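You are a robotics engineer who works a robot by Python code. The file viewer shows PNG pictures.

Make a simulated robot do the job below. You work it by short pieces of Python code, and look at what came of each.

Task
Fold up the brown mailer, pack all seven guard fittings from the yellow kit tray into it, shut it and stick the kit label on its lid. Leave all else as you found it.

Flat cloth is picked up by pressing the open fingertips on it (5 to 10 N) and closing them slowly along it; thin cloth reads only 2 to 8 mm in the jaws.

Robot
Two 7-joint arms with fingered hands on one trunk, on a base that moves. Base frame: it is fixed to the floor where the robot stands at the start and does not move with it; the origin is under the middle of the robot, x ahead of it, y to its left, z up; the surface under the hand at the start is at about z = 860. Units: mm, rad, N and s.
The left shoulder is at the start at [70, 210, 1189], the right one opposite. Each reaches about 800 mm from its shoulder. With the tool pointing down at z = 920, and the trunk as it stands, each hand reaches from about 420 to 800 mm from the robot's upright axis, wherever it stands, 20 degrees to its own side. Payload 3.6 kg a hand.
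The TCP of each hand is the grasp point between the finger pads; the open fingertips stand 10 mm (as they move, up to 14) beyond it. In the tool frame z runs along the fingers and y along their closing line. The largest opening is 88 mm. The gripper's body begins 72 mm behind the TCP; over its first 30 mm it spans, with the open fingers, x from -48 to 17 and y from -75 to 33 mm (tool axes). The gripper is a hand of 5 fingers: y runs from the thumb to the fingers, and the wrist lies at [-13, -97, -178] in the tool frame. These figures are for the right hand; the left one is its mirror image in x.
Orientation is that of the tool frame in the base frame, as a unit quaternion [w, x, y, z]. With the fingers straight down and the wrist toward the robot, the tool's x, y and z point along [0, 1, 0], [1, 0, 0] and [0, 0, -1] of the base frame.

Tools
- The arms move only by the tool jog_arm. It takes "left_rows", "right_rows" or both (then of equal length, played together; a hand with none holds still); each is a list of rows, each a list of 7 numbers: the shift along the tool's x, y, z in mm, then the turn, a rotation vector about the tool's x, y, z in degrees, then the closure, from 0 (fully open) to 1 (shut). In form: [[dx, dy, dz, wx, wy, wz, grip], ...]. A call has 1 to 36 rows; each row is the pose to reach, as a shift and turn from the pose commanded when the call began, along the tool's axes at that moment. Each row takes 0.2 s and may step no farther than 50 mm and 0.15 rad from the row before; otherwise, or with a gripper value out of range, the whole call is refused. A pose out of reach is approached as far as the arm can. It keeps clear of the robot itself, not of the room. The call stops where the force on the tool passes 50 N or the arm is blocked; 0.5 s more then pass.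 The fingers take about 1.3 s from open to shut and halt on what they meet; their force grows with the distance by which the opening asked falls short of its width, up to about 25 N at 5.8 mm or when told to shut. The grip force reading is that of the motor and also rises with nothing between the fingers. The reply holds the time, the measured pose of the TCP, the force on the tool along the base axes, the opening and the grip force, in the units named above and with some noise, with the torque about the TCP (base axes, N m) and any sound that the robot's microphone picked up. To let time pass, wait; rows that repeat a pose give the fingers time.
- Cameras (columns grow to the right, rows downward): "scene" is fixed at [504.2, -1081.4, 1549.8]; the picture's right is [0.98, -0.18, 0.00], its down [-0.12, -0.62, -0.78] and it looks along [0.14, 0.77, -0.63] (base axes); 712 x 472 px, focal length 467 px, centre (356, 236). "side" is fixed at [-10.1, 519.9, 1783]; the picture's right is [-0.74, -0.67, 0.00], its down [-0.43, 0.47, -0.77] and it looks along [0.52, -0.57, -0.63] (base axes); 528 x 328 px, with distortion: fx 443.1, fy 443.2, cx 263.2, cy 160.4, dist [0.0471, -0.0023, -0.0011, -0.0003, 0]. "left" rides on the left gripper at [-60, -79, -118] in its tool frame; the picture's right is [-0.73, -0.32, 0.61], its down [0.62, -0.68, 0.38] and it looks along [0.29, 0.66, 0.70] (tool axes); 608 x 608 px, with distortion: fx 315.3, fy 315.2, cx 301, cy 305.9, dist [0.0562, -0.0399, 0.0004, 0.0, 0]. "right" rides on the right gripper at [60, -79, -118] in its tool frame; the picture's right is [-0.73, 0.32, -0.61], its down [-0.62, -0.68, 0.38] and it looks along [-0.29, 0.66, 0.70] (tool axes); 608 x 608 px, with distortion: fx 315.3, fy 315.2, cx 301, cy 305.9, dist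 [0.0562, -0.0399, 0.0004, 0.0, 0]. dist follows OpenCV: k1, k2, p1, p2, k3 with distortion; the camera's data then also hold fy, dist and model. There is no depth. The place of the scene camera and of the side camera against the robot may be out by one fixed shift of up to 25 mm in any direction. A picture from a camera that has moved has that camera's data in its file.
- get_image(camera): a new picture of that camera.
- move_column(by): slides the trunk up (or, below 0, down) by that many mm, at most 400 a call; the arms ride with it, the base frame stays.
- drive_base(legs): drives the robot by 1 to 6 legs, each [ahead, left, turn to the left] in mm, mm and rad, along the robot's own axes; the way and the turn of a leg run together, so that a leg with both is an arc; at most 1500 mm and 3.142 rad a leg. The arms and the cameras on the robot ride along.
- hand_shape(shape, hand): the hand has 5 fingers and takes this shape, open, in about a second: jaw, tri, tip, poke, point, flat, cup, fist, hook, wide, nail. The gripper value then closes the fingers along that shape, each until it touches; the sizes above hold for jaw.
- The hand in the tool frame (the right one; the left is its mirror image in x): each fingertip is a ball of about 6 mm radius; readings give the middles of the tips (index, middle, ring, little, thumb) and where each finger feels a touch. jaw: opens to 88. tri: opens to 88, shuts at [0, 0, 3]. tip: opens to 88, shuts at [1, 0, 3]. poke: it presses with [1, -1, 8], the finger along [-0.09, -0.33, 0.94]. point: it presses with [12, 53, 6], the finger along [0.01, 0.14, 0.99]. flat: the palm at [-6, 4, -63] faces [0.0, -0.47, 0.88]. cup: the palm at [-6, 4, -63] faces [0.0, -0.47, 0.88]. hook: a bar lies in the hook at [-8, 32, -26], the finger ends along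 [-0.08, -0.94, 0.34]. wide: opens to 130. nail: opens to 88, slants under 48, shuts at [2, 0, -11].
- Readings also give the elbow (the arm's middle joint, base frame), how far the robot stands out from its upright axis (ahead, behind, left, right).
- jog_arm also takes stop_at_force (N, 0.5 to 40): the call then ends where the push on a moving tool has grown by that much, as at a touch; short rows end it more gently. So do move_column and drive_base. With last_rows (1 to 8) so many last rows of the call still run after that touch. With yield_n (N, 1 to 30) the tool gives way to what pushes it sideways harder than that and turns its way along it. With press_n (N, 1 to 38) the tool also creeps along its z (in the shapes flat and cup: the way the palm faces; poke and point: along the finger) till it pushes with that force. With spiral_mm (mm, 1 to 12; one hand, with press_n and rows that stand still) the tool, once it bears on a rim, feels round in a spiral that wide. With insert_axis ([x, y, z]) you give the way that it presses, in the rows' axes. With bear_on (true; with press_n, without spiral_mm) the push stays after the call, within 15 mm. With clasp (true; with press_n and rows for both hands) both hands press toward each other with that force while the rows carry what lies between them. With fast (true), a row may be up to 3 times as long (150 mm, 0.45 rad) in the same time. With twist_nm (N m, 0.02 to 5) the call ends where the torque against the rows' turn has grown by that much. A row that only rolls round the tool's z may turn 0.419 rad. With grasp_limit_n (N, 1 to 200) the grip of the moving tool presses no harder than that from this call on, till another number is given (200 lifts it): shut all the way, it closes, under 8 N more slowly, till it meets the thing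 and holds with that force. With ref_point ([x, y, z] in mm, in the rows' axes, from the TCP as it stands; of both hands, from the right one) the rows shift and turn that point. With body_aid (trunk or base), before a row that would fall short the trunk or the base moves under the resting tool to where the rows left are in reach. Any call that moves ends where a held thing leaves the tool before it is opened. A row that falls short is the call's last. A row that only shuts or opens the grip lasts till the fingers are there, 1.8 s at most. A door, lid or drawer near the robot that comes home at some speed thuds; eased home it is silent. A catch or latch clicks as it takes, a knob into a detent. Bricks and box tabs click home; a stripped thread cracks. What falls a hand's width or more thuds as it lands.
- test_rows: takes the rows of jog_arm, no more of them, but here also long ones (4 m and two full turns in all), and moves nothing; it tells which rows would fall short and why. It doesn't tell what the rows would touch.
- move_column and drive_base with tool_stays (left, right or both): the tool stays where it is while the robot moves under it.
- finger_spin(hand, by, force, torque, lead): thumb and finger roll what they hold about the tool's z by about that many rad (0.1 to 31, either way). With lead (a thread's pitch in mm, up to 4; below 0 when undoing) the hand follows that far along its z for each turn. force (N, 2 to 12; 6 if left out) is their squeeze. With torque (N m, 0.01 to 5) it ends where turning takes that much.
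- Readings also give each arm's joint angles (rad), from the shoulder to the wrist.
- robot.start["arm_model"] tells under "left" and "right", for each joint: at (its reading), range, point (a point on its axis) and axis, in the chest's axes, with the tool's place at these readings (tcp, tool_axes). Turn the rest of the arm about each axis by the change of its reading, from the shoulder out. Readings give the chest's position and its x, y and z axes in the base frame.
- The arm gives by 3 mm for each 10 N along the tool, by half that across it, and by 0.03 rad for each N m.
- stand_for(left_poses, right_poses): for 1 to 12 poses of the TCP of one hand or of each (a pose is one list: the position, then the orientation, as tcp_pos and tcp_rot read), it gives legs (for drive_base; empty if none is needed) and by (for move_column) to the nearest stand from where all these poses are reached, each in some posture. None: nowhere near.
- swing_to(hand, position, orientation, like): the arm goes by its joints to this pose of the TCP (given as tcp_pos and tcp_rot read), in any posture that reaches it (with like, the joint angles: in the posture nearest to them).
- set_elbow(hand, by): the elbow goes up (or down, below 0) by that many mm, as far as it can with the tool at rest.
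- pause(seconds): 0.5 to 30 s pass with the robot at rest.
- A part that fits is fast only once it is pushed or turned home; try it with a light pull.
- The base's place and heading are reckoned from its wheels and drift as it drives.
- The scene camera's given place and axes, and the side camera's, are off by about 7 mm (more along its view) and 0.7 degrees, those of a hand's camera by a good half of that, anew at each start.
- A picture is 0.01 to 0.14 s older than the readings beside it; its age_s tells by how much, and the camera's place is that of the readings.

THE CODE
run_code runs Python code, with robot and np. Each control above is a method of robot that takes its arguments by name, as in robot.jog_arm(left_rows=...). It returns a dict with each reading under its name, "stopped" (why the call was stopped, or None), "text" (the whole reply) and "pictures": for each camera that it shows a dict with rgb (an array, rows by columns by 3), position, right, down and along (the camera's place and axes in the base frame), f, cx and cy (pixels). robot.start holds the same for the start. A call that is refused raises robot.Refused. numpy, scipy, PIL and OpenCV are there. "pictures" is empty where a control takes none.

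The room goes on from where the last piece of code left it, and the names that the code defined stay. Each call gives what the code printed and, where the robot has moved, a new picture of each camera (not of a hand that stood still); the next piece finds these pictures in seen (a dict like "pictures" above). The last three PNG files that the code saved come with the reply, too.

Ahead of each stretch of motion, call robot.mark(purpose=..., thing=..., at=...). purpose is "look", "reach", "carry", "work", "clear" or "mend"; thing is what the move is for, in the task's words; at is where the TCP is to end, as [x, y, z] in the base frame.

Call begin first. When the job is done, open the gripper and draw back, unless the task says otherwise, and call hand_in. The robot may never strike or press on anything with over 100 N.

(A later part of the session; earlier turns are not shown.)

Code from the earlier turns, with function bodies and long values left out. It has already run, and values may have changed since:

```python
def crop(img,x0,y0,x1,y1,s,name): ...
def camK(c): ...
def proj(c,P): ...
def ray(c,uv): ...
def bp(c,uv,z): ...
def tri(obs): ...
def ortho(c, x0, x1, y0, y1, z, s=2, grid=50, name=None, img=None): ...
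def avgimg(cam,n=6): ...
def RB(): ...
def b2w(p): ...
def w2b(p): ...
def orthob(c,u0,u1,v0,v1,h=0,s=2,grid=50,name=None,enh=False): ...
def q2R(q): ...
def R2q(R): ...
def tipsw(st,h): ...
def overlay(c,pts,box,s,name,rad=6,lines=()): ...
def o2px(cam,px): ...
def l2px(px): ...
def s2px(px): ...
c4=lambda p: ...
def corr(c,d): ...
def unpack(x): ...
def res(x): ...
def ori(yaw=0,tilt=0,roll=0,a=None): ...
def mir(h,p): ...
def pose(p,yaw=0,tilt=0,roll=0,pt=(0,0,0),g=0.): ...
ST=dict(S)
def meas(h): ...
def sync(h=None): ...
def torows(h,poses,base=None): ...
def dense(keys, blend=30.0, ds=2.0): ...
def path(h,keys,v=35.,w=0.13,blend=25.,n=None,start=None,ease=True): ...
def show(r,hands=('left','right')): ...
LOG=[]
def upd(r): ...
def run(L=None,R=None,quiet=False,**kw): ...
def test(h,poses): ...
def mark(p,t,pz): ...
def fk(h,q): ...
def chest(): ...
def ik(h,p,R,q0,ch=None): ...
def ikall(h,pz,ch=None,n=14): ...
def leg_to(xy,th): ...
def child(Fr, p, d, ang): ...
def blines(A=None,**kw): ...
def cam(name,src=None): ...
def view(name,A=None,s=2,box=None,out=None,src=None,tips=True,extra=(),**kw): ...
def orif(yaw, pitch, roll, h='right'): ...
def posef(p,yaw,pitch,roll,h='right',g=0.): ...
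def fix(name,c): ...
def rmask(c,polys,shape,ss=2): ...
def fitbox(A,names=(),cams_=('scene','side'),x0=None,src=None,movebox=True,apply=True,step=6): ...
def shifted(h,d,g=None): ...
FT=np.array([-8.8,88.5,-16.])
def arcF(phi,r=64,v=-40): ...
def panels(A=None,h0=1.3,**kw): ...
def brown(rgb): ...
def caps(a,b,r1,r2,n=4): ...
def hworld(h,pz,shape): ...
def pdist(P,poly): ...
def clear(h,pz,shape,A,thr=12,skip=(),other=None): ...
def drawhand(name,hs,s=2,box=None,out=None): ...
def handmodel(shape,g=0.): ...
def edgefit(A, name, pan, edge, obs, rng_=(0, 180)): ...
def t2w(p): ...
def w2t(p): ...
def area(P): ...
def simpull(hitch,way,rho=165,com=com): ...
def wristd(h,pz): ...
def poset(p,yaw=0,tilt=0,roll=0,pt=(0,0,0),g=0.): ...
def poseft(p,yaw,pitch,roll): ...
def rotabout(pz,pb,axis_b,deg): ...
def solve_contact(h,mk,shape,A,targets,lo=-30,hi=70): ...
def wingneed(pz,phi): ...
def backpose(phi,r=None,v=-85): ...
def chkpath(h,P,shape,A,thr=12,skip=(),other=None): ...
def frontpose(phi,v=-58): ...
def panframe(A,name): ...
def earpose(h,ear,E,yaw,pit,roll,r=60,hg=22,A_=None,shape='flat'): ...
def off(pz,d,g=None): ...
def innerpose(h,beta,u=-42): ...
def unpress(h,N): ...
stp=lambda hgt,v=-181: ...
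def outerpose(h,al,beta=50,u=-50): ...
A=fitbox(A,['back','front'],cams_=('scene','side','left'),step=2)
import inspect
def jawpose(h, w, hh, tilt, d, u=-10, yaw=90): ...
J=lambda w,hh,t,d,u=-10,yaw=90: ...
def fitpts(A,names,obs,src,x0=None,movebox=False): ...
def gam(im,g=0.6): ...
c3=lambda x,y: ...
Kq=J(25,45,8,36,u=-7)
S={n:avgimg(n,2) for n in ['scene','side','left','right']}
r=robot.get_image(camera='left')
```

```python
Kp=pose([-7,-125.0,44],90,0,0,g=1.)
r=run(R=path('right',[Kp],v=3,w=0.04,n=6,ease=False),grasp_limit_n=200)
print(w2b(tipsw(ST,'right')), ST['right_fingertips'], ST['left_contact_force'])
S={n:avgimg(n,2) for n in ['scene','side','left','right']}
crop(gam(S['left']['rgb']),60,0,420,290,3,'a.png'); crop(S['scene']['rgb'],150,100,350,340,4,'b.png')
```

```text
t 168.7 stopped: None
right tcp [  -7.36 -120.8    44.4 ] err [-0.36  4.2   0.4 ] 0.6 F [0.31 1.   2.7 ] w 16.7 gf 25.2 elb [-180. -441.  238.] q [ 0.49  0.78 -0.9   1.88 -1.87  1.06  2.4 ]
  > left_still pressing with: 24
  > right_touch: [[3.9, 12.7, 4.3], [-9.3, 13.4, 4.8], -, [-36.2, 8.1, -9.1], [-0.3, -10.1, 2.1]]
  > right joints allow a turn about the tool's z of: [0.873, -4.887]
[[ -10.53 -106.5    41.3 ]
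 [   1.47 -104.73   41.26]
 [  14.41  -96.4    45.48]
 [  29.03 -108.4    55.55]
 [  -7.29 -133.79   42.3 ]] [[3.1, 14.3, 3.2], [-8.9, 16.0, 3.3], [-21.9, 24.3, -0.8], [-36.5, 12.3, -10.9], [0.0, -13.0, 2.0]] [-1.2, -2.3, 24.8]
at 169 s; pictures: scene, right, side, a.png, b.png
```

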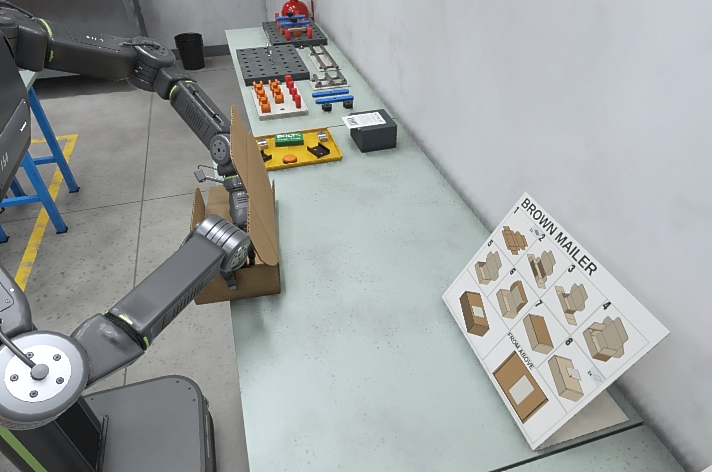

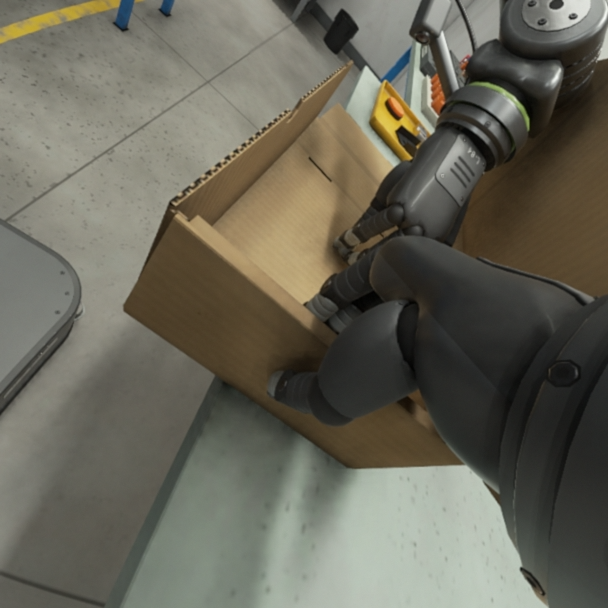

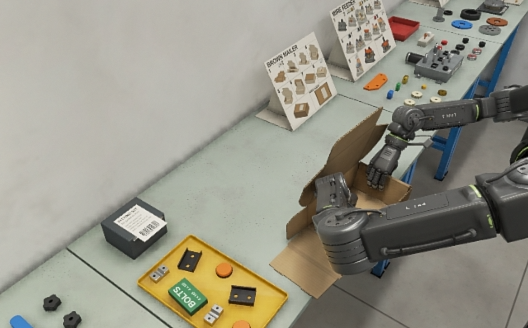

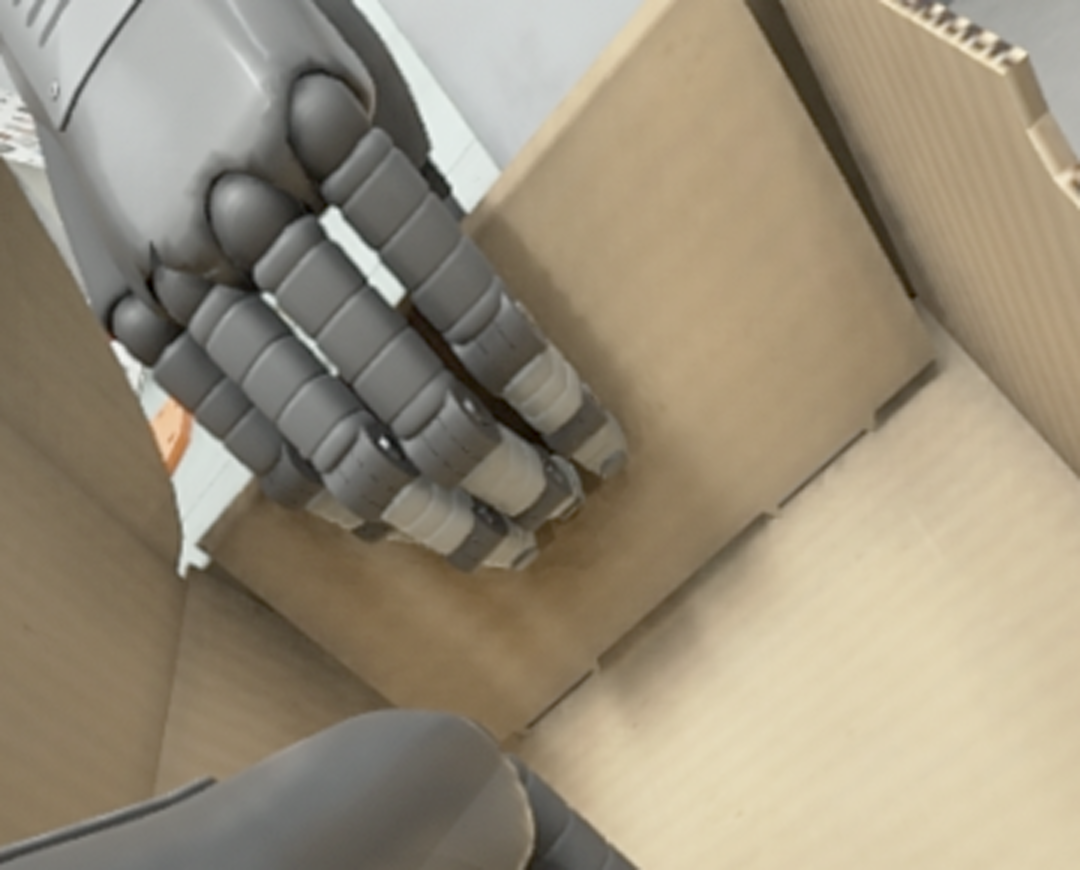

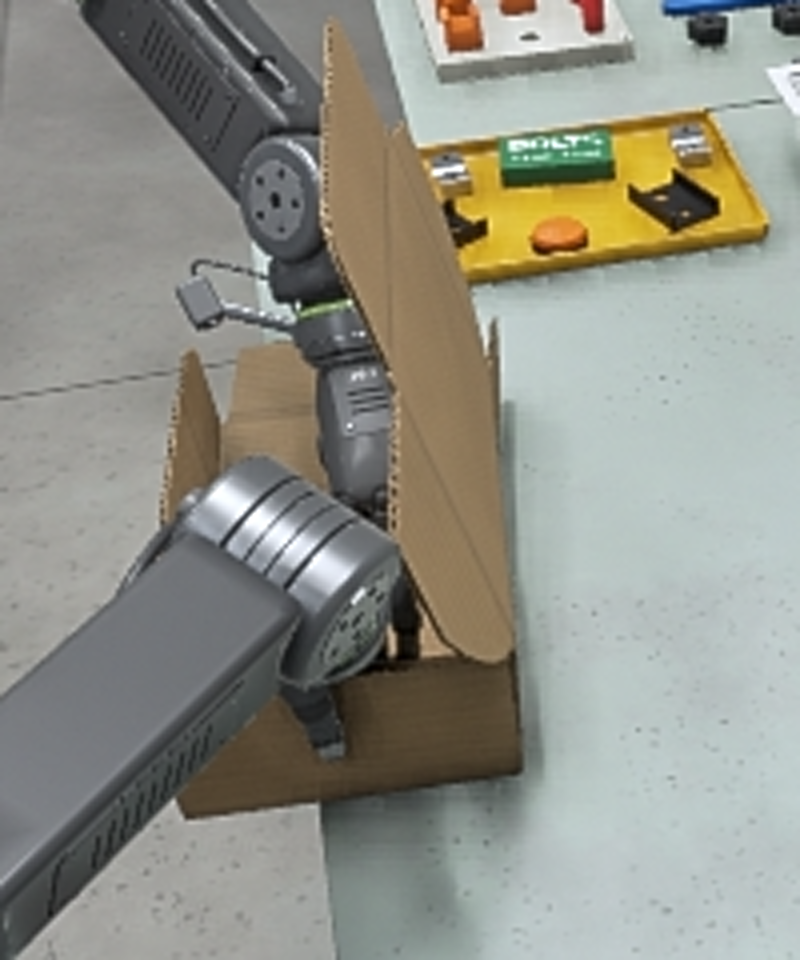

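```python
S={n:avgimg(n,6) for n in ['left','right']}
c=cam('left',S)
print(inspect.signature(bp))
for nm,uv,hh in (('corner',c3(935,362),4.7),('tabF outer',c3(873,428),2.2),('tabF inner',c3(778,516),2.2),('tabB inner',c3(597,672),2.2),('tabB outer',c3(528,735),2.2),('slotF a',c3(850,372),2.2),('slotF b',c3(745,470),2.2),('slotB a',c3(594,608),2.2),('slotB b',c3(514,682),2.2)):
    print(nm,w2b(bp(c,uv,860+hh)))
crop(gam(S['left']['rgb']),280,90,400,200,8,'a.png')
crop(gam(S['right']['rgb']),140,170,280,310,7,'b.png')
```

```text
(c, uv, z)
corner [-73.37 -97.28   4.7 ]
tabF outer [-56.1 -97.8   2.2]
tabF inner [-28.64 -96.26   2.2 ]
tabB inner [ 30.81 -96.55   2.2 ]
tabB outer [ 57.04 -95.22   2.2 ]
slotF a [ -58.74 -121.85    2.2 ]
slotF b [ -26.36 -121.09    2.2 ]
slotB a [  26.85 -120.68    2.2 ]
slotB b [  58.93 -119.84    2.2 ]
at 169 s; pictures: a.png, b.png
```

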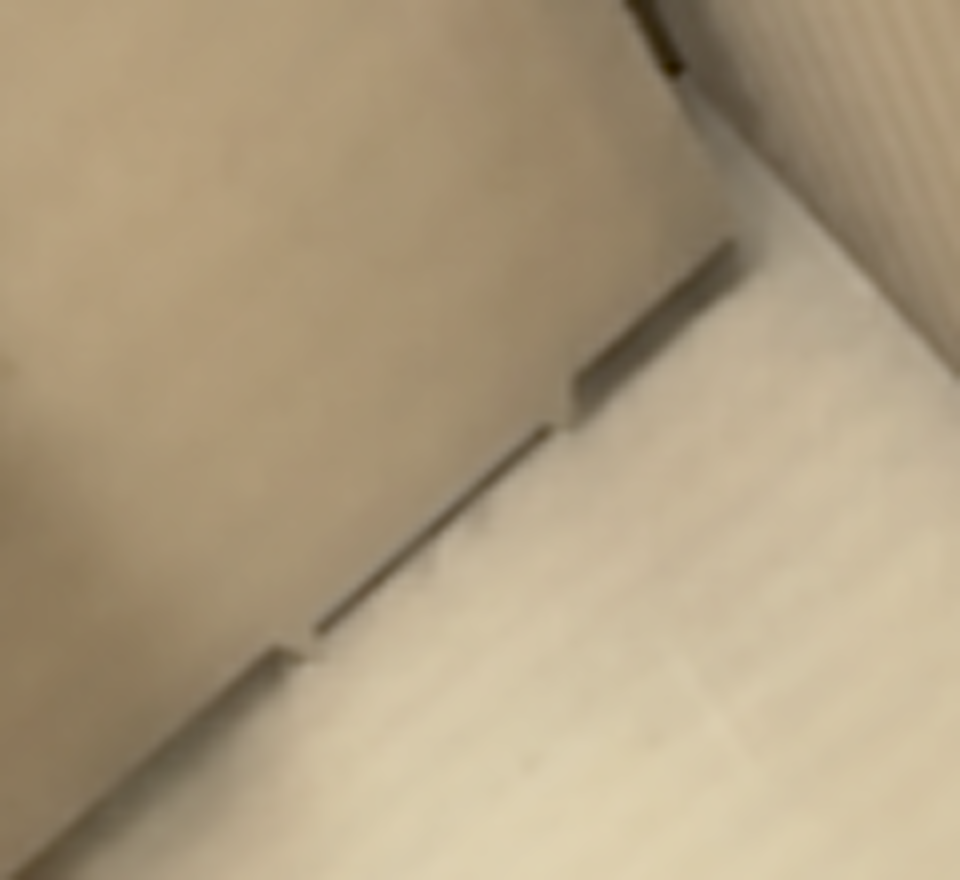

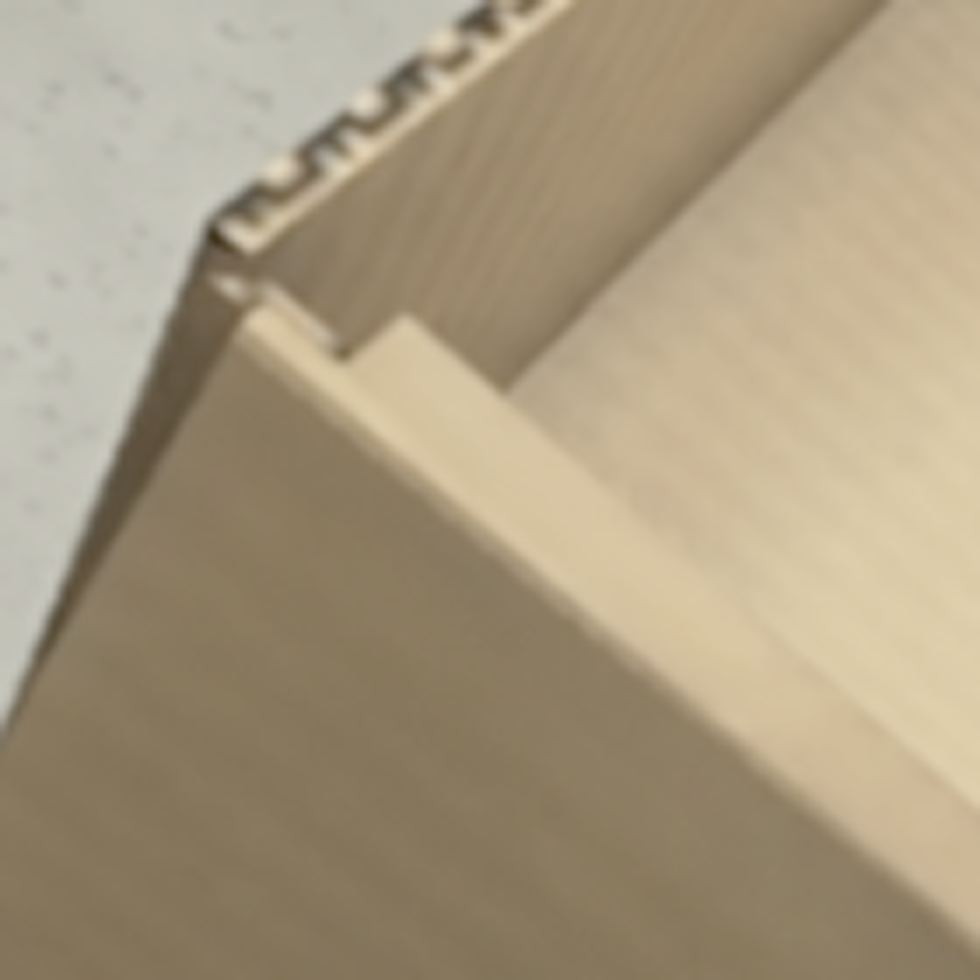

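```python
Ka=pose([-7,-121.5,40],90,-2,0,g=.60); Kb=pose([-7,-118.5,25],90,-4,0,g=.58); Kc=pose([-7,-127,27],90,8,0,g=1.)
P=path('right',[Ka,Kb],v=7,blend=4,ease=False)
P2=path('right',[Kc],v=2,w=0.04,n=6,ease=False,start=Kb); P2=[(p,R,1.) for p,R,g in P2]
test('right',P+P2)
mark('work','mailer right inner wall',Kc)
r=run(R=P+P2)
print(w2b(tipsw(ST,'right')), ST['right_fingertips'], ST['left_contact_force'])
S={n:avgimg(n,2) for n in ['scene','side','left','right']}
crop(gam(S['left']['rgb']),60,0,420,290,3,'a.png'); crop(S['scene']['rgb'],150,100,350,340,4,'b.png')
```

```text
every row is in reach
right fingertips at the last pose, as now bent (base frame): [[382.0, -414.0, 886.0], [395.0, -412.0, 886.0], [408.0, -404.0, 890.0], [422.0, -418.0, 899.0], [387.0, -441.0, 883.0]]
t 171.6 stopped: None
right tcp [  -6.61 -125.81   24.8 ] err [ 0.39  1.19 -2.2 ] 0.4 F [-1.61 -1.69 -0.2 ] w 11.8 gf 24.8 elb [-199. -445.  233.] q [ 0.4   0.79 -0.85  1.8  -1.72  0.94  2.2 ]
  > left_still pressing with: 24
  > right_touch: [[3.5, 7.3, 2.0], [-7.9, 5.8, 0.6], [-23.3, 6.1, -1.0], [-36.5, 7.7, -11.2], [0.0, -3.0, -0.1]]
  > right joints allow a turn about the tool's z of: [1.047, -4.538]
[[ -10.02 -117.26   23.41]
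 [   2.38 -116.92   24.78]
 [  17.08 -114.51   26.52]
 [  29.77 -115.86   36.83]
 [  -7.2  -132.9    24.26]] [[3.4, 8.3, 2.5], [-9.0, 8.8, 1.2], [-23.7, 11.4, -0.2], [-36.4, 11.4, -10.6], [0.6, -7.1, -0.4]] [-1.7, 0.7, 25.1]
at 172 s; pictures: scene, right, side, a.png, b.png
```

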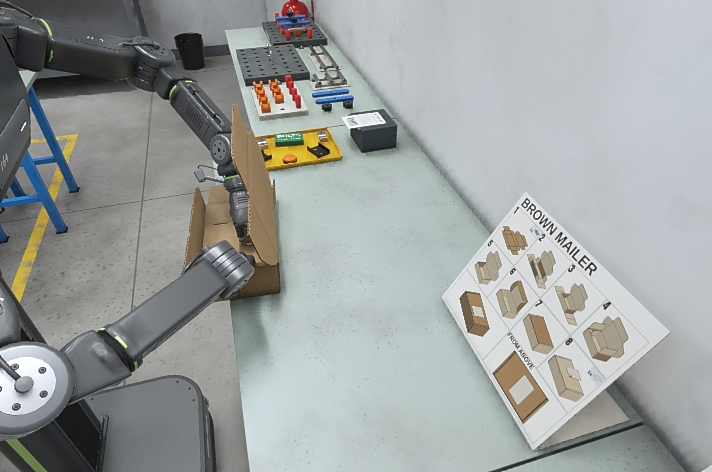

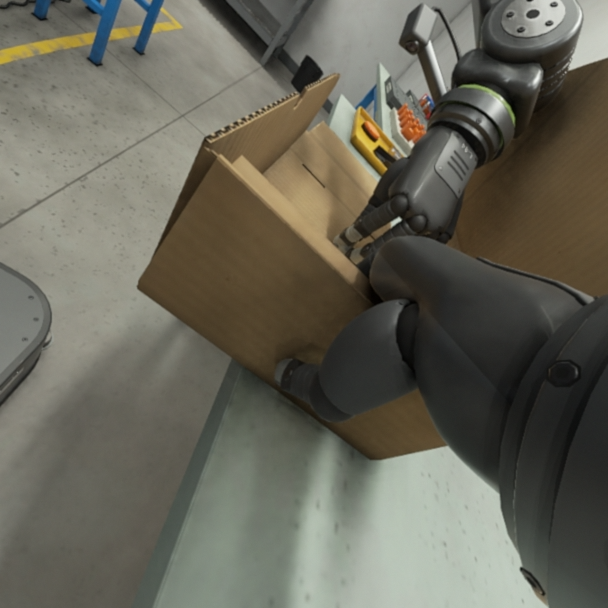

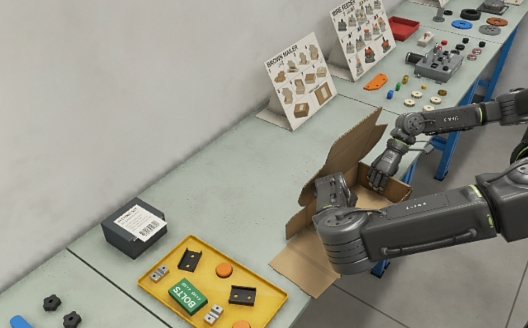

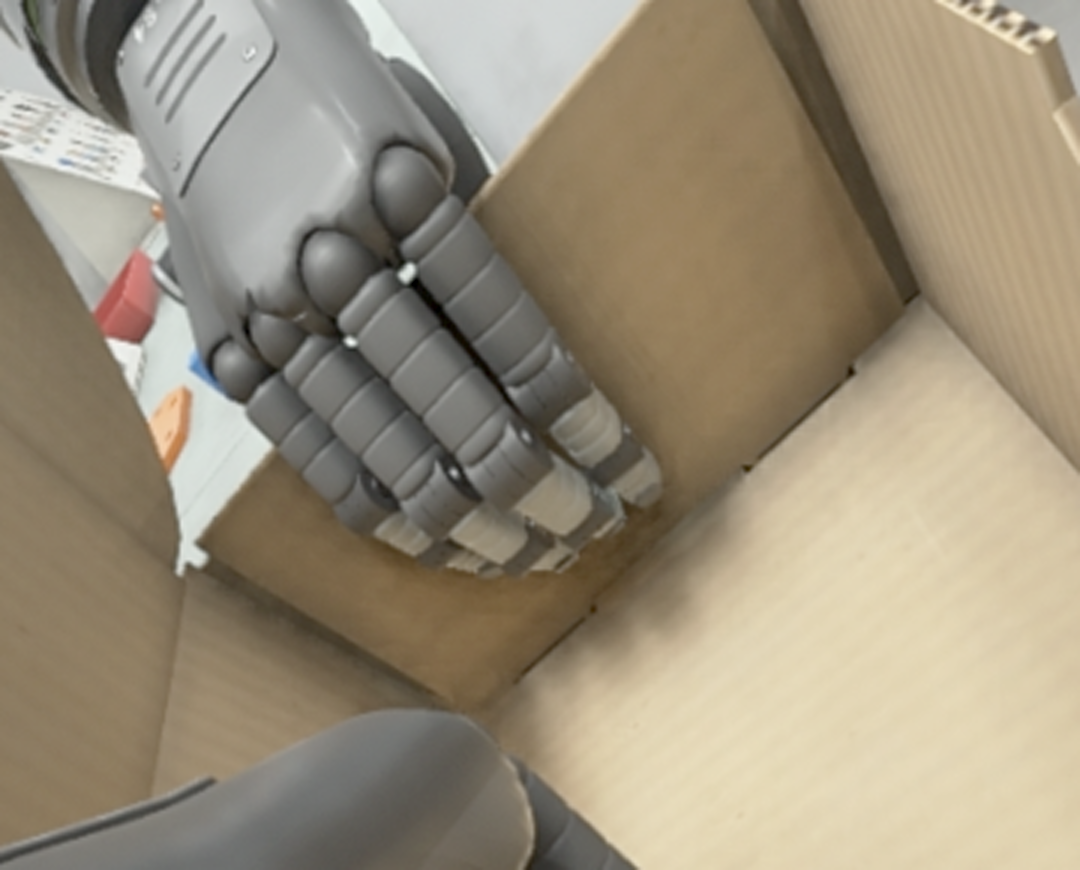

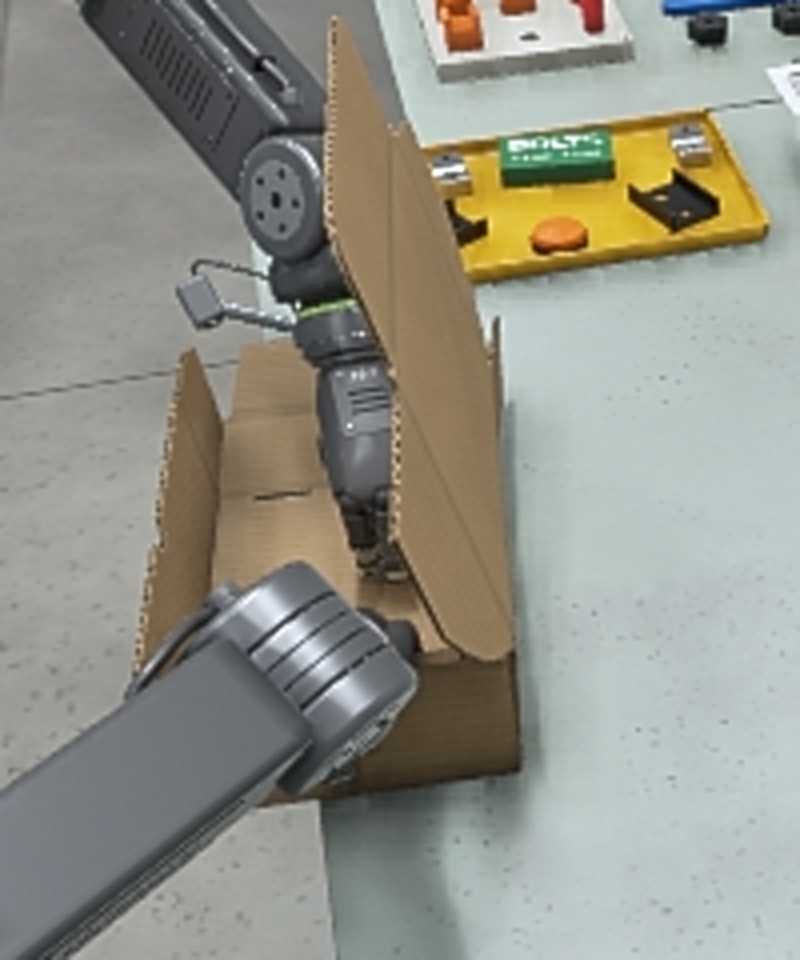

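```python
print([l for l in r['text'].splitlines() if 'sound' in l.lower() or 'click' in l.lower()])
Kd=pose([-6,-126,13],90,0,0,g=1.)
mark('work','mailer right inner wall tabs',Kd)
r=run(R=path('right',[pose([-6,-126.5,23],90,0,0,g=1.),Kd],v=2.5,w=0.05,blend=2,ease=False),stop_at_force=16)
print(w2b(tipsw(ST,'right')), ST['right_fingertips'], ST['left_contact_force'])
S={n:avgimg(n,2) for n in ['scene','side','left','right']}
crop(gam(S['left']['rgb']),60,0,420,290,3,'a.png')
```

```text
[]
t 173.5 stopped: stopped in row 7 (right hand): the force on the tool changed by as much as was asked; the commanded pose now lies on the row's line, as far along as the tool got
right tcp [  -4.6  -124.93   23.7 ] err [0. 0. 0.] 0.0 F [-3.74 -4.37  4.5 ] w 11.1 gf 25.2 elb [-184. -435.  234.] q [ 0.47  0.76 -0.92  1.83 -1.89  1.04  2.37]
  > left_still pressing with: 24
  > right_touch: [[0.7, 6.0, 1.7], [-8.5, 5.4, 1.1], [-22.7, 5.2, -1.3], [-36.6, 5.8, -11.4], [-0.4, -4.4, 0.5]]
  > right joints allow a turn about the tool's z of: [0.873, -4.887]
  > stopped in row 7 (right hand): the force on the tool changed by as much as was asked; the commanded pose now lies on the row's line, as far along as the tool got
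[[  -5.44 -116.05   21.44]
 [   4.36 -116.09   22.46]
 [  18.05 -114.61   24.08]
 [  31.03 -114.48   34.41]
 [  -5.16 -132.03   24.14]] [[0.8, 8.9, 2.2], [-9.0, 8.8, 1.2], [-22.7, 10.2, -0.4], [-35.7, 10.2, -10.7], [0.6, -7.1, -0.4]] [0.6, 1.6, 23.6]
at 173 s; pictures: scene, right, side, a.png
```

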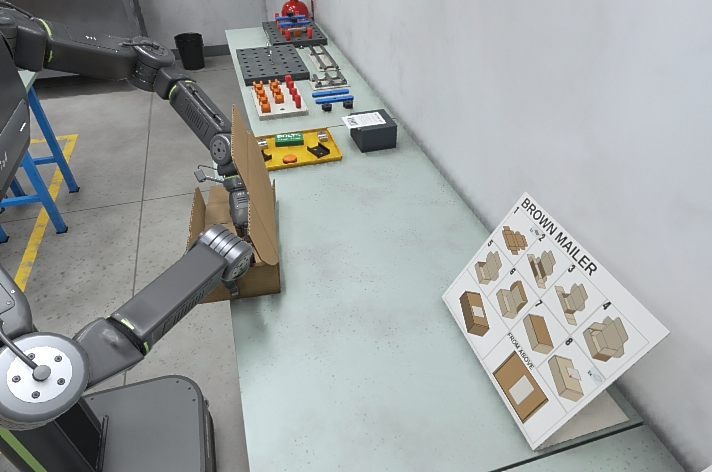

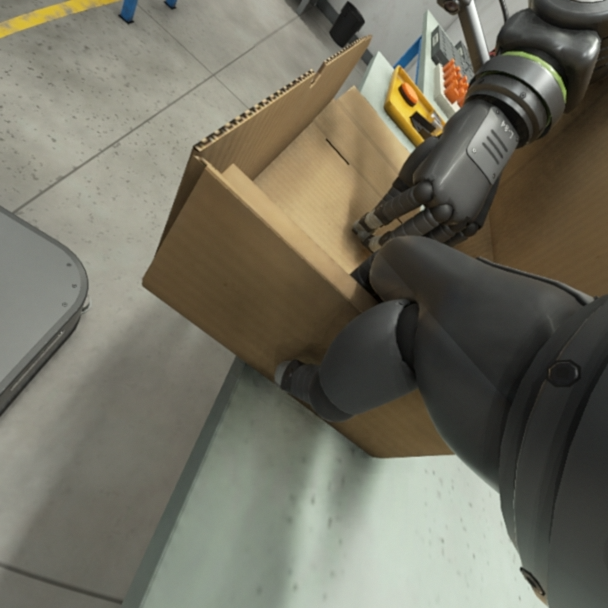

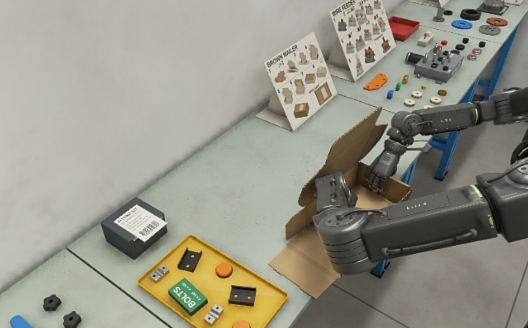

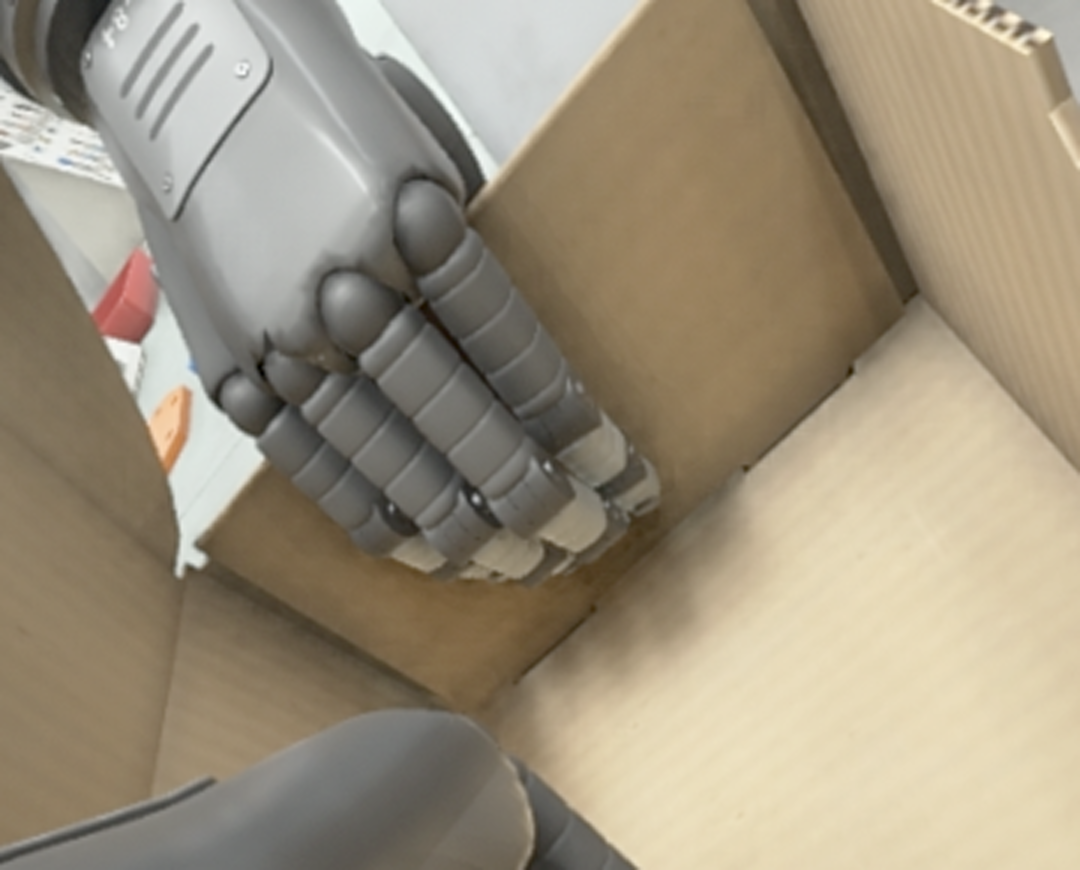

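```python
for l in LOG[-2:]: print(l['text']); print('---')
print(sorted(set(k for l in LOG for k in l)))
S={n:avgimg(n,8) for n in ['left']}
crop(gam(S['left']['rgb']),280,85,390,180,9,'a.png')
crop(gam(S['left']['rgb']),195,170,295,250,10,'b.png')
```

```text
time_s: 171.6
left_tcp_pos: [402.5, -266.4, 870.7]
left_tcp_rot: [-0.01, 0.997, 0.078, -0.001]
left_contact_force: [-1.7, 0.7, 25.1]
left_still pressing with: 24
left_torque: [0.0, 0.05, 0.0]
left_width: 0.0
left_grasp_force: 25.2
left_shape: jaw
left_fingertips: [[-5.2, -2.9, 2.1], [7.5, 1.8, 2.2], [23.1, 2.0, 0.3], [35.6, 4.0, -10.2], [1.3, 2.1, 0.2]]
left_joint angles: [1.086, 0.623, -1.707, 1.602, 1.56, -0.649, -0.707]
left_elbow: [232.6, 34.2, 1172.8]
right_tcp_pos: [385.5, -429.3, 884.8]
right_tcp_rot: [0.0, -0.005, 0.998, 0.066]
right_contact_force: [-1.6, -1.7, -0.2]
right_torque: [-0.13, 0.07, 0.2]
right_width: 11.8
right_grasp_force: 24.8
right_shape: jaw
right_fingertips: [[3.4, 8.3, 2.5], [-9.0, 8.8, 1.2], [-23.7, 11.4, -0.2], [-36.4, 11.4, -10.6], [0.6, -7.1, -0.4]]
right_touch: [[3.5, 7.3, 2.0], [-7.9, 5.8, 0.6], [-23.3, 6.1, -1.0], [-36.5, 7.7, -11.2], [0.0, -3.0, -0.1]]
right_joint angles: [0.403, 0.791, -0.855, 1.799, -1.724, 0.944, 2.201]
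right_elbow: [196.4, -749.8, 1093.2]
right joints allow a turn about the tool's z of: [1.047, -4.538]
trunk travel left (down, up): [-835.0, 105.0]
robot x, y, heading: [-27.7, -363.7, 0.118]
stands out: [503.0, 267.0, 434.0, 492.0]
chest position: [-28.4, -364.8, 1298.9]
chest axes: [[0.9933, 0.1159, 0.0006], [-0.1159, 0.9933, 0.0009], [-0.0005, -0.001, 1.0]]
---
time_s: 173.5
left_tcp_pos: [402.5, -266.4, 870.7]
left_tcp_rot: [-0.011, 0.997, 0.078, 0.0]
left_contact_force: [0.6, 1.6, 23.6]
left_still pressing with: 24
left_torque: [0.04, 0.01, 0.02]
left_width: 0.0
left_grasp_force: 24.6
left_shape: jaw
left_fingertips: [[-5.2, -2.9, 2.1], [7.5, 1.8, 2.2], [23.1, 2.0, 0.3], [35.6, 4.0, -10.2], [1.3, 2.1, 0.2]]
left_joint angles: [1.086, 0.623, -1.707, 1.6, 1.56, -0.649, -0.709]
left_elbow: [232.6, 34.2, 1172.8]
right_tcp_pos: [387.5, -428.4, 883.7]
right_tcp_rot: [0.001, -0.007, 1.0, -0.003]
right_contact_force: [-3.7, -4.4, 4.5]
right_torque: [0.01, 0.02, 0.08]
right_width: 11.1
right_grasp_force: 25.2
right_shape: jaw
right_fingertips: [[0.8, 8.9, 2.2], [-9.0, 8.8, 1.2], [-22.7, 10.2, -0.4], [-35.7, 10.2, -10.7], [0.6, -7.1, -0.4]]
right_touch: [[0.7, 6.0, 1.7], [-8.5, 5.4, 1.1], [-22.7, 5.2, -1.3], [-36.6, 5.8, -11.4], [-0.4, -4.4, 0.5]]
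right_joint angles: [0.471, 0.759, -0.915, 1.826, -1.887, 1.042, 2.367]
right_elbow: [210.9, -740.0, 1094.3]
right joints allow a turn about the tool's z of: [0.873, -4.887]
trunk travel left (down, up): [-835.0, 105.0]
robot x, y, heading: [-27.7, -363.7, 0.117]
stands out: [503.0, 267.0, 433.0, 483.0]
chest position: [-29.2, -365.9, 1297.9]
chest axes: [[0.9933, 0.1158, 0.0013], [-0.1158, 0.9933, 0.0012], [-0.0011, -0.0013, 1.0]]
stopped in row 7 (right hand): the force on the tool changed by as much as was asked; the commanded pose now lies on the row's line, as far along as the tool got
---
['chest axes', 'chest position', "left joints allow a turn about the tool's z of", 'left_contact_force', 'left_elbow', 'left_fingertips', 'left_grasp_force', 'left_joint angles', 'left_mean force', 'left_shape', 'left_still pressing with', 'left_tcp_pos', 'left_tcp_rot', 'left_torque', 'left_touch', 'left_width', "right joints allow a turn about the tool's z of", 'right_contact_force', 'right_elbow', 'right_fingertips', 'right_grasp_force', 'right_joint angles', 'right_mean force', 'right_shape', 'right_tcp_pos', 'right_tcp_rot', 'right_torque', 'right_touch', 'right_width', 'robot x, y, heading', 'stands out', 'stopped', 'stopped in row 5 (left hand)', 'stopped in row 7 (right hand)', 'taken', 'text', 'time_s', 'trunk travel left (down, up)']
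at 173 s; pictures: a.png, b.png
```

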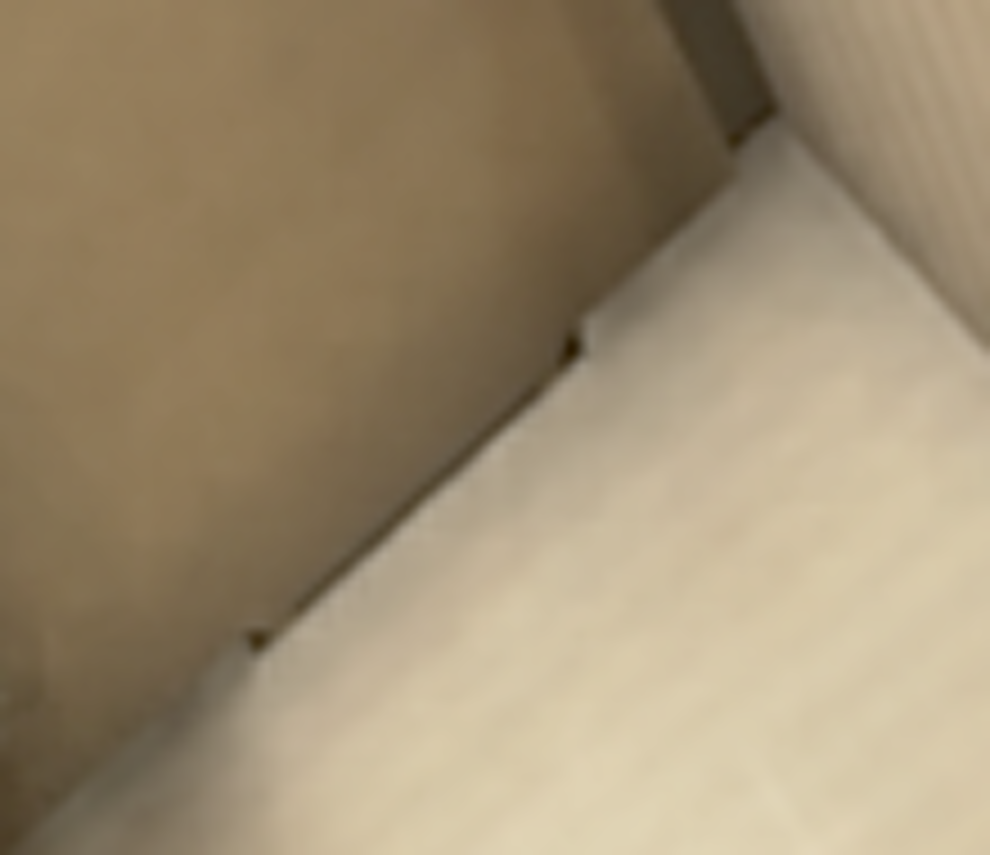

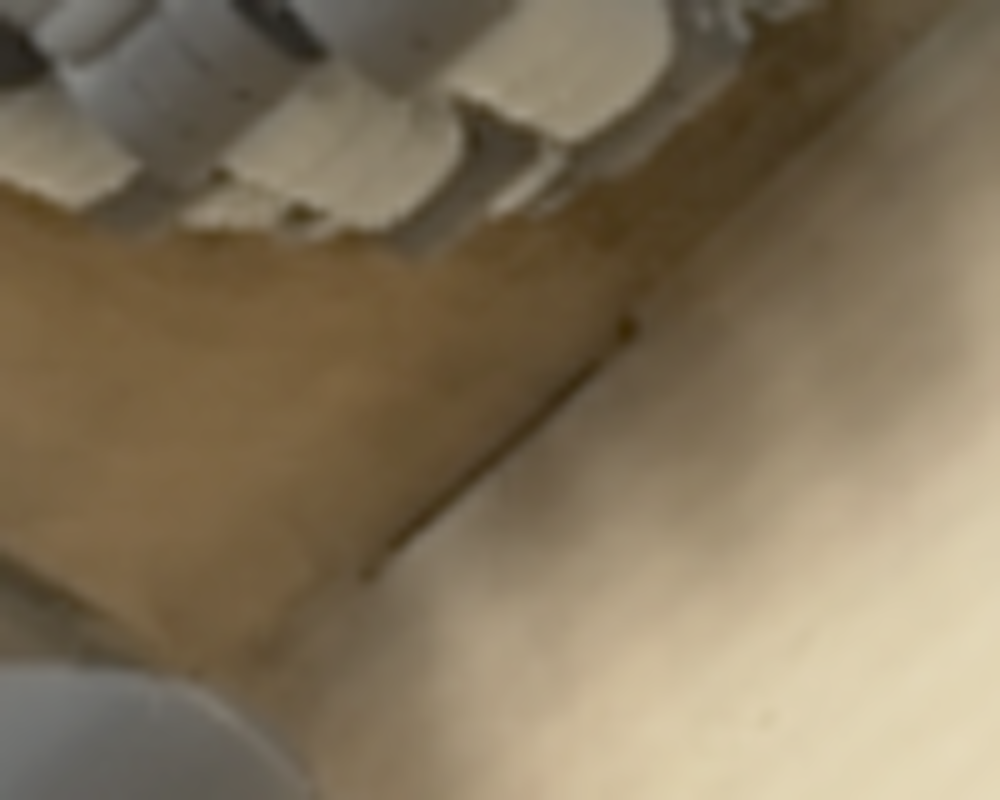

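```python
Kd=shifted('right',[0,-1.5,0],1.)
r=run(R=[Kd]*8,press_n=28,grasp_limit_n=12)
print(w2b(tipsw(ST,'right')), ST['right_fingertips'], ST['left_contact_force'])
S={n:avgimg(n,4) for n in ['left']}
crop(gam(S['left']['rgb']),60,0,420,290,3,'a.png'); crop(gam(S['left']['rgb']),280,85,390,180,9,'b.png')
```

```text
t 175.4 stopped: None
right tcp [  -3.89 -123.54   13.8 ] err [0. 0. 0.] 0.0 F [-1.43 -3.69 22.8 ] w 13.1 gf 11.6 elb [-184. -434.  228.] q [ 0.46  0.74 -0.92  1.79 -1.9   1.01  2.33]
  > left_mean force: [1.33, 0.32, 23.6]
  > left_still pressing with: 24
  > right_mean force: [-1.1, -3.91, 17.56]
  > right_touch: [[5.9, 4.8, 1.1], -, [-23.2, 5.1, 0.5], -, [1.8, -4.6, 0.8]]
  > right joints allow a turn about the tool's z of: [0.873, -4.712]
  > heard: click, click
[[  -9.02 -114.07   12.02]
 [   5.68 -112.69   11.59]
 [  19.16 -113.41   13.96]
 [  32.24 -113.03   24.01]
 [  -5.03 -132.24   12.9 ]] [[5.1, 9.5, 1.7], [-9.6, 10.8, 2.3], [-23.1, 10.0, 0.1], [-36.3, 10.3, -9.8], [1.2, -8.7, 0.9]] [1.7, 0.8, 21.9]
at 176 s; pictures: scene, right, side, a.png, b.png
```

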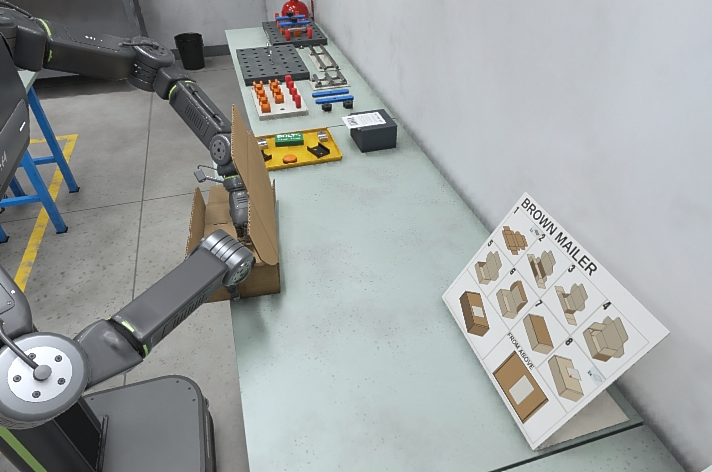

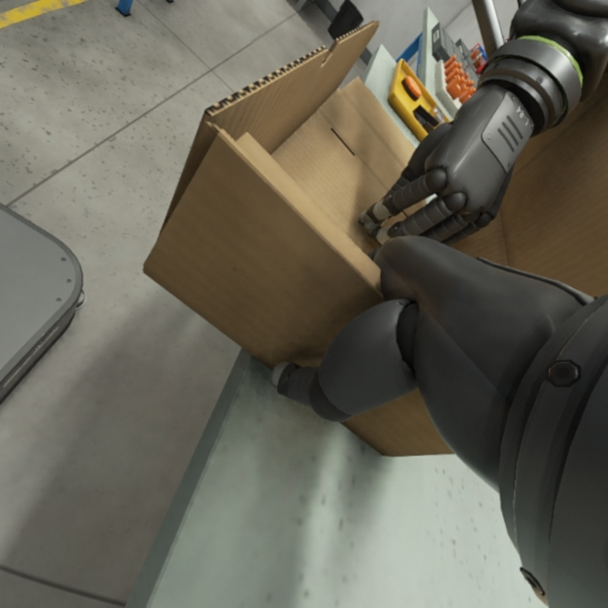

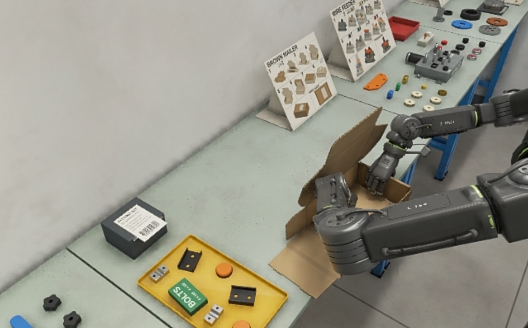

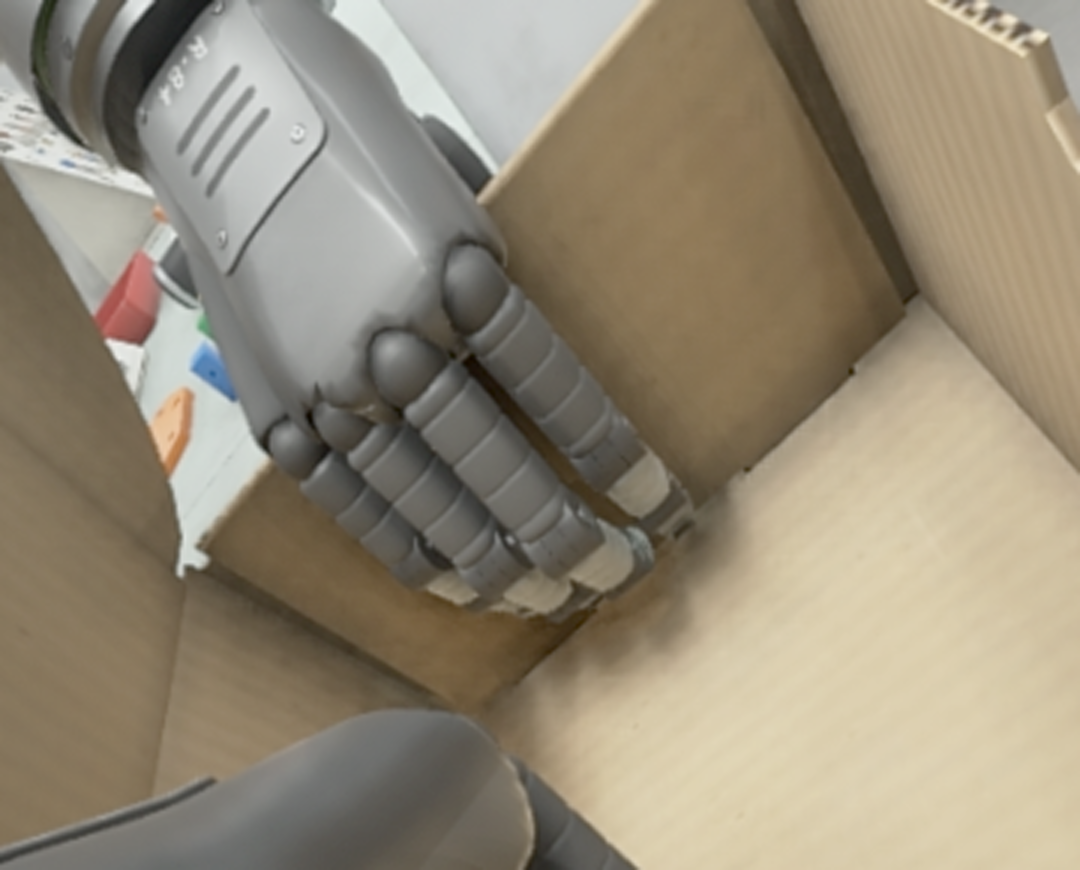

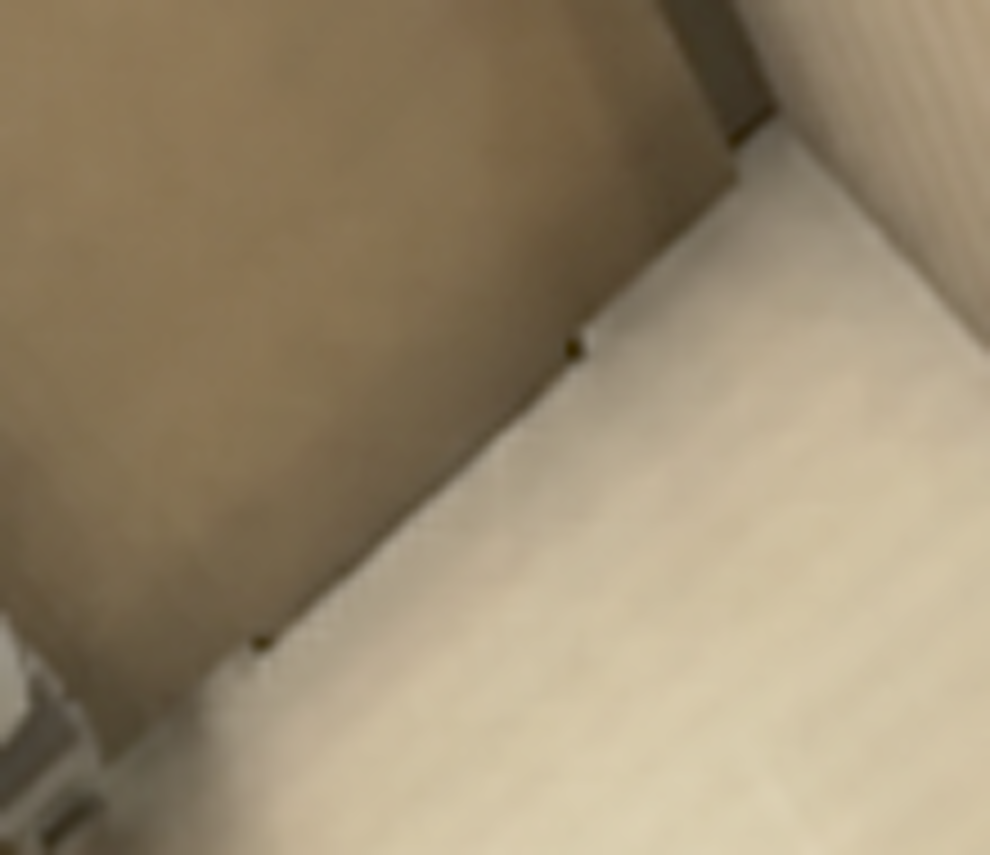

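```python
A.update(front=85,back=86,oR=90,sR=90,iR=90,eFR=90,eBR=90,lid=19,wR=8,eFL=-8,eBL=-8)
S={n:avgimg(n,4) for n in ['scene','side','left','right']}
c=cam('left',S)
for nm,uv in (('slotF a',c3(852,372)),('slotF b',c3(747,470))): print(nm,w2b(bp(c,uv,862.2)))
A1=fitbox(A,['front','back','lid','eFL','eBL','wL'],src=S,movebox=False,step=4)
view('left',A1,1.5,src=S,out='a.png'); view('scene',A1,4,box=(150,90,350,330),src=S,out='b.png'); view('side',A1,4,box=(260,80,500,300),src=S,out='c.png')
for l in LOG[-32:]:
    if l.get('right_shape')=='flat':
        R=q2R(l['right_tcp_rot']); p=w2b(np.array(l['right_tcp_pos'])+R@FT); f=RB().T@R@[0,.88,.47]; n=RB().T@R@[0,-.47,.88]
        print(l['time_s'],p.round(),'yaw',round(np.degrees(np.arctan2(f[1],f[0]))),'pitch',round(-np.degrees(np.arcsin(f[2]))),'palm',n.round(2),'F',(np.array(l['right_contact_force'])@RB()).round(1),l['right_joint angles'])
```

```text
slotF a [ -57.85 -118.19    2.2 ]
slotF b [ -25.97 -117.53    2.2 ]
fit [84.5  85.99 16.52 -1.3  -4.36 -0.5 ] box in table frame [-152.25   12.29    0.  ] -6.0 edge -29.3
95.6 [-150.  -66.  -11.] yaw 50 pitch 12 palm [-0.13 -0.16 -0.98] F [-1.1  0.6  0.9] [-0.885, 0.202, -0.185, 2.107, -2.281, 0.499, 2.026]
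96.6 [-153.  -67.  -11.] yaw 50 pitch 12 palm [-0.13 -0.16 -0.98] F [ 0.5 -0.2 -0.3] [-0.883, 0.206, -0.185, 2.101, -2.278, 0.496, 2.025]
99.7 [-61. -61.  58.] yaw 57 pitch 28 palm [-0.25 -0.39 -0.88] F [-2.9  0.3  0.1] [-0.424, 0.257, -0.208, 2.363, -2.66, 1.323, 2.606]
101.6 [-47. -58.  51.] yaw 59 pitch 29 palm [-0.24 -0.42 -0.87] F [-2.9 -1.4  3.3] [-0.332, 0.326, -0.25, 2.302, -2.615, 1.328, 2.644]
105.7 [-130. -186.   35.] yaw 76 pitch 31 palm [ 0.79 -0.45 -0.41] F [ 0.   0.5 -0.4] [-0.949, 1.016, -0.005, 2.311, -2.468, 0.293, 1.641]
109.2 [-42. -85.  34.] yaw 89 pitch 30 palm [ 0.88 -0.24 -0.4 ] F [ 0.1 -0.6 -0.7] [-0.03, 0.916, -0.627, 2.086, -2.208, 0.569, 1.45]
113.2 [ 135. -165.   32.] yaw 90 pitch 30 palm [ 0.91 -0.21 -0.35] F [ 0.2 -1.  -0.2] [0.469, 0.798, -0.695, 1.363, -1.419, 0.747, 0.62]
116.3 [ 42. -84.  35.] yaw 82 pitch 30 palm [ 0.87 -0.33 -0.35] F [ 0.1 -1.  -0.3] [0.183, 0.836, -0.696, 1.909, -2.241, 0.571, 1.513]
120.8 [ -58. -327.  -19.] yaw 64 pitch 10 palm [-0.08 -0.16 -0.98] F [ 0.9  0.5 -0.3] [-0.394, 1.216, -0.531, 1.461, -0.298, 0.691, 0.817]
124.3 [ -38. -275.  -24.] yaw 63 pitch 10 palm [-0.08 -0.16 -0.98] F [ 0.2 -0.4  0.3] [-0.281, 1.173, -0.627, 1.564, -0.391, 0.538, 0.923]
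125.6 [ -41. -276.  -23.] yaw 64 pitch 10 palm [-0.08 -0.16 -0.98] F [ 0.2 -0.   0.8] [-0.276, 1.171, -0.632, 1.559, -0.394, 0.541, 0.925]
131.2 [ -42. -195.   68.] yaw 71 pitch 21 palm [-0.12 -0.34 -0.93] F [-1.5 -7.   3.1] [0.115, 1.445, -0.911, 2.11, -1.426, 0.353, 2.178]
134.7 [ -50. -195.  -24.] yaw 64 pitch 10 palm [-0.08 -0.15 -0.98] F [ 0.2 -0.1 -0.1] [-0.157, 1.124, -0.82, 1.737, -0.469, 0.286, 1.002]
138.3 [ -49. -195.  -24.] yaw 64 pitch 10 palm [-0.08 -0.15 -0.98] F [ 0.6 -0.1  0.6] [-0.164, 1.122, -0.815, 1.735, -0.468, 0.29, 0.997]
139.4 [ -51. -195.  -25.] yaw 64 pitch 10 palm [-0.08 -0.15 -0.98] F [-0.2  0.3  0.1] [-0.157, 1.119, -0.819, 1.73, -0.469, 0.291, 1.0]
142.9 [ -45. -135.   66.] yaw 70 pitch 18 palm [-0.1  -0.28 -0.95] F [-0.5 -3.4 -1. ] [-0.281, 1.091, -0.415, 2.157, -1.874, 0.585, 2.447]
at 176 s; pictures: a.png, b.png, c.png
```

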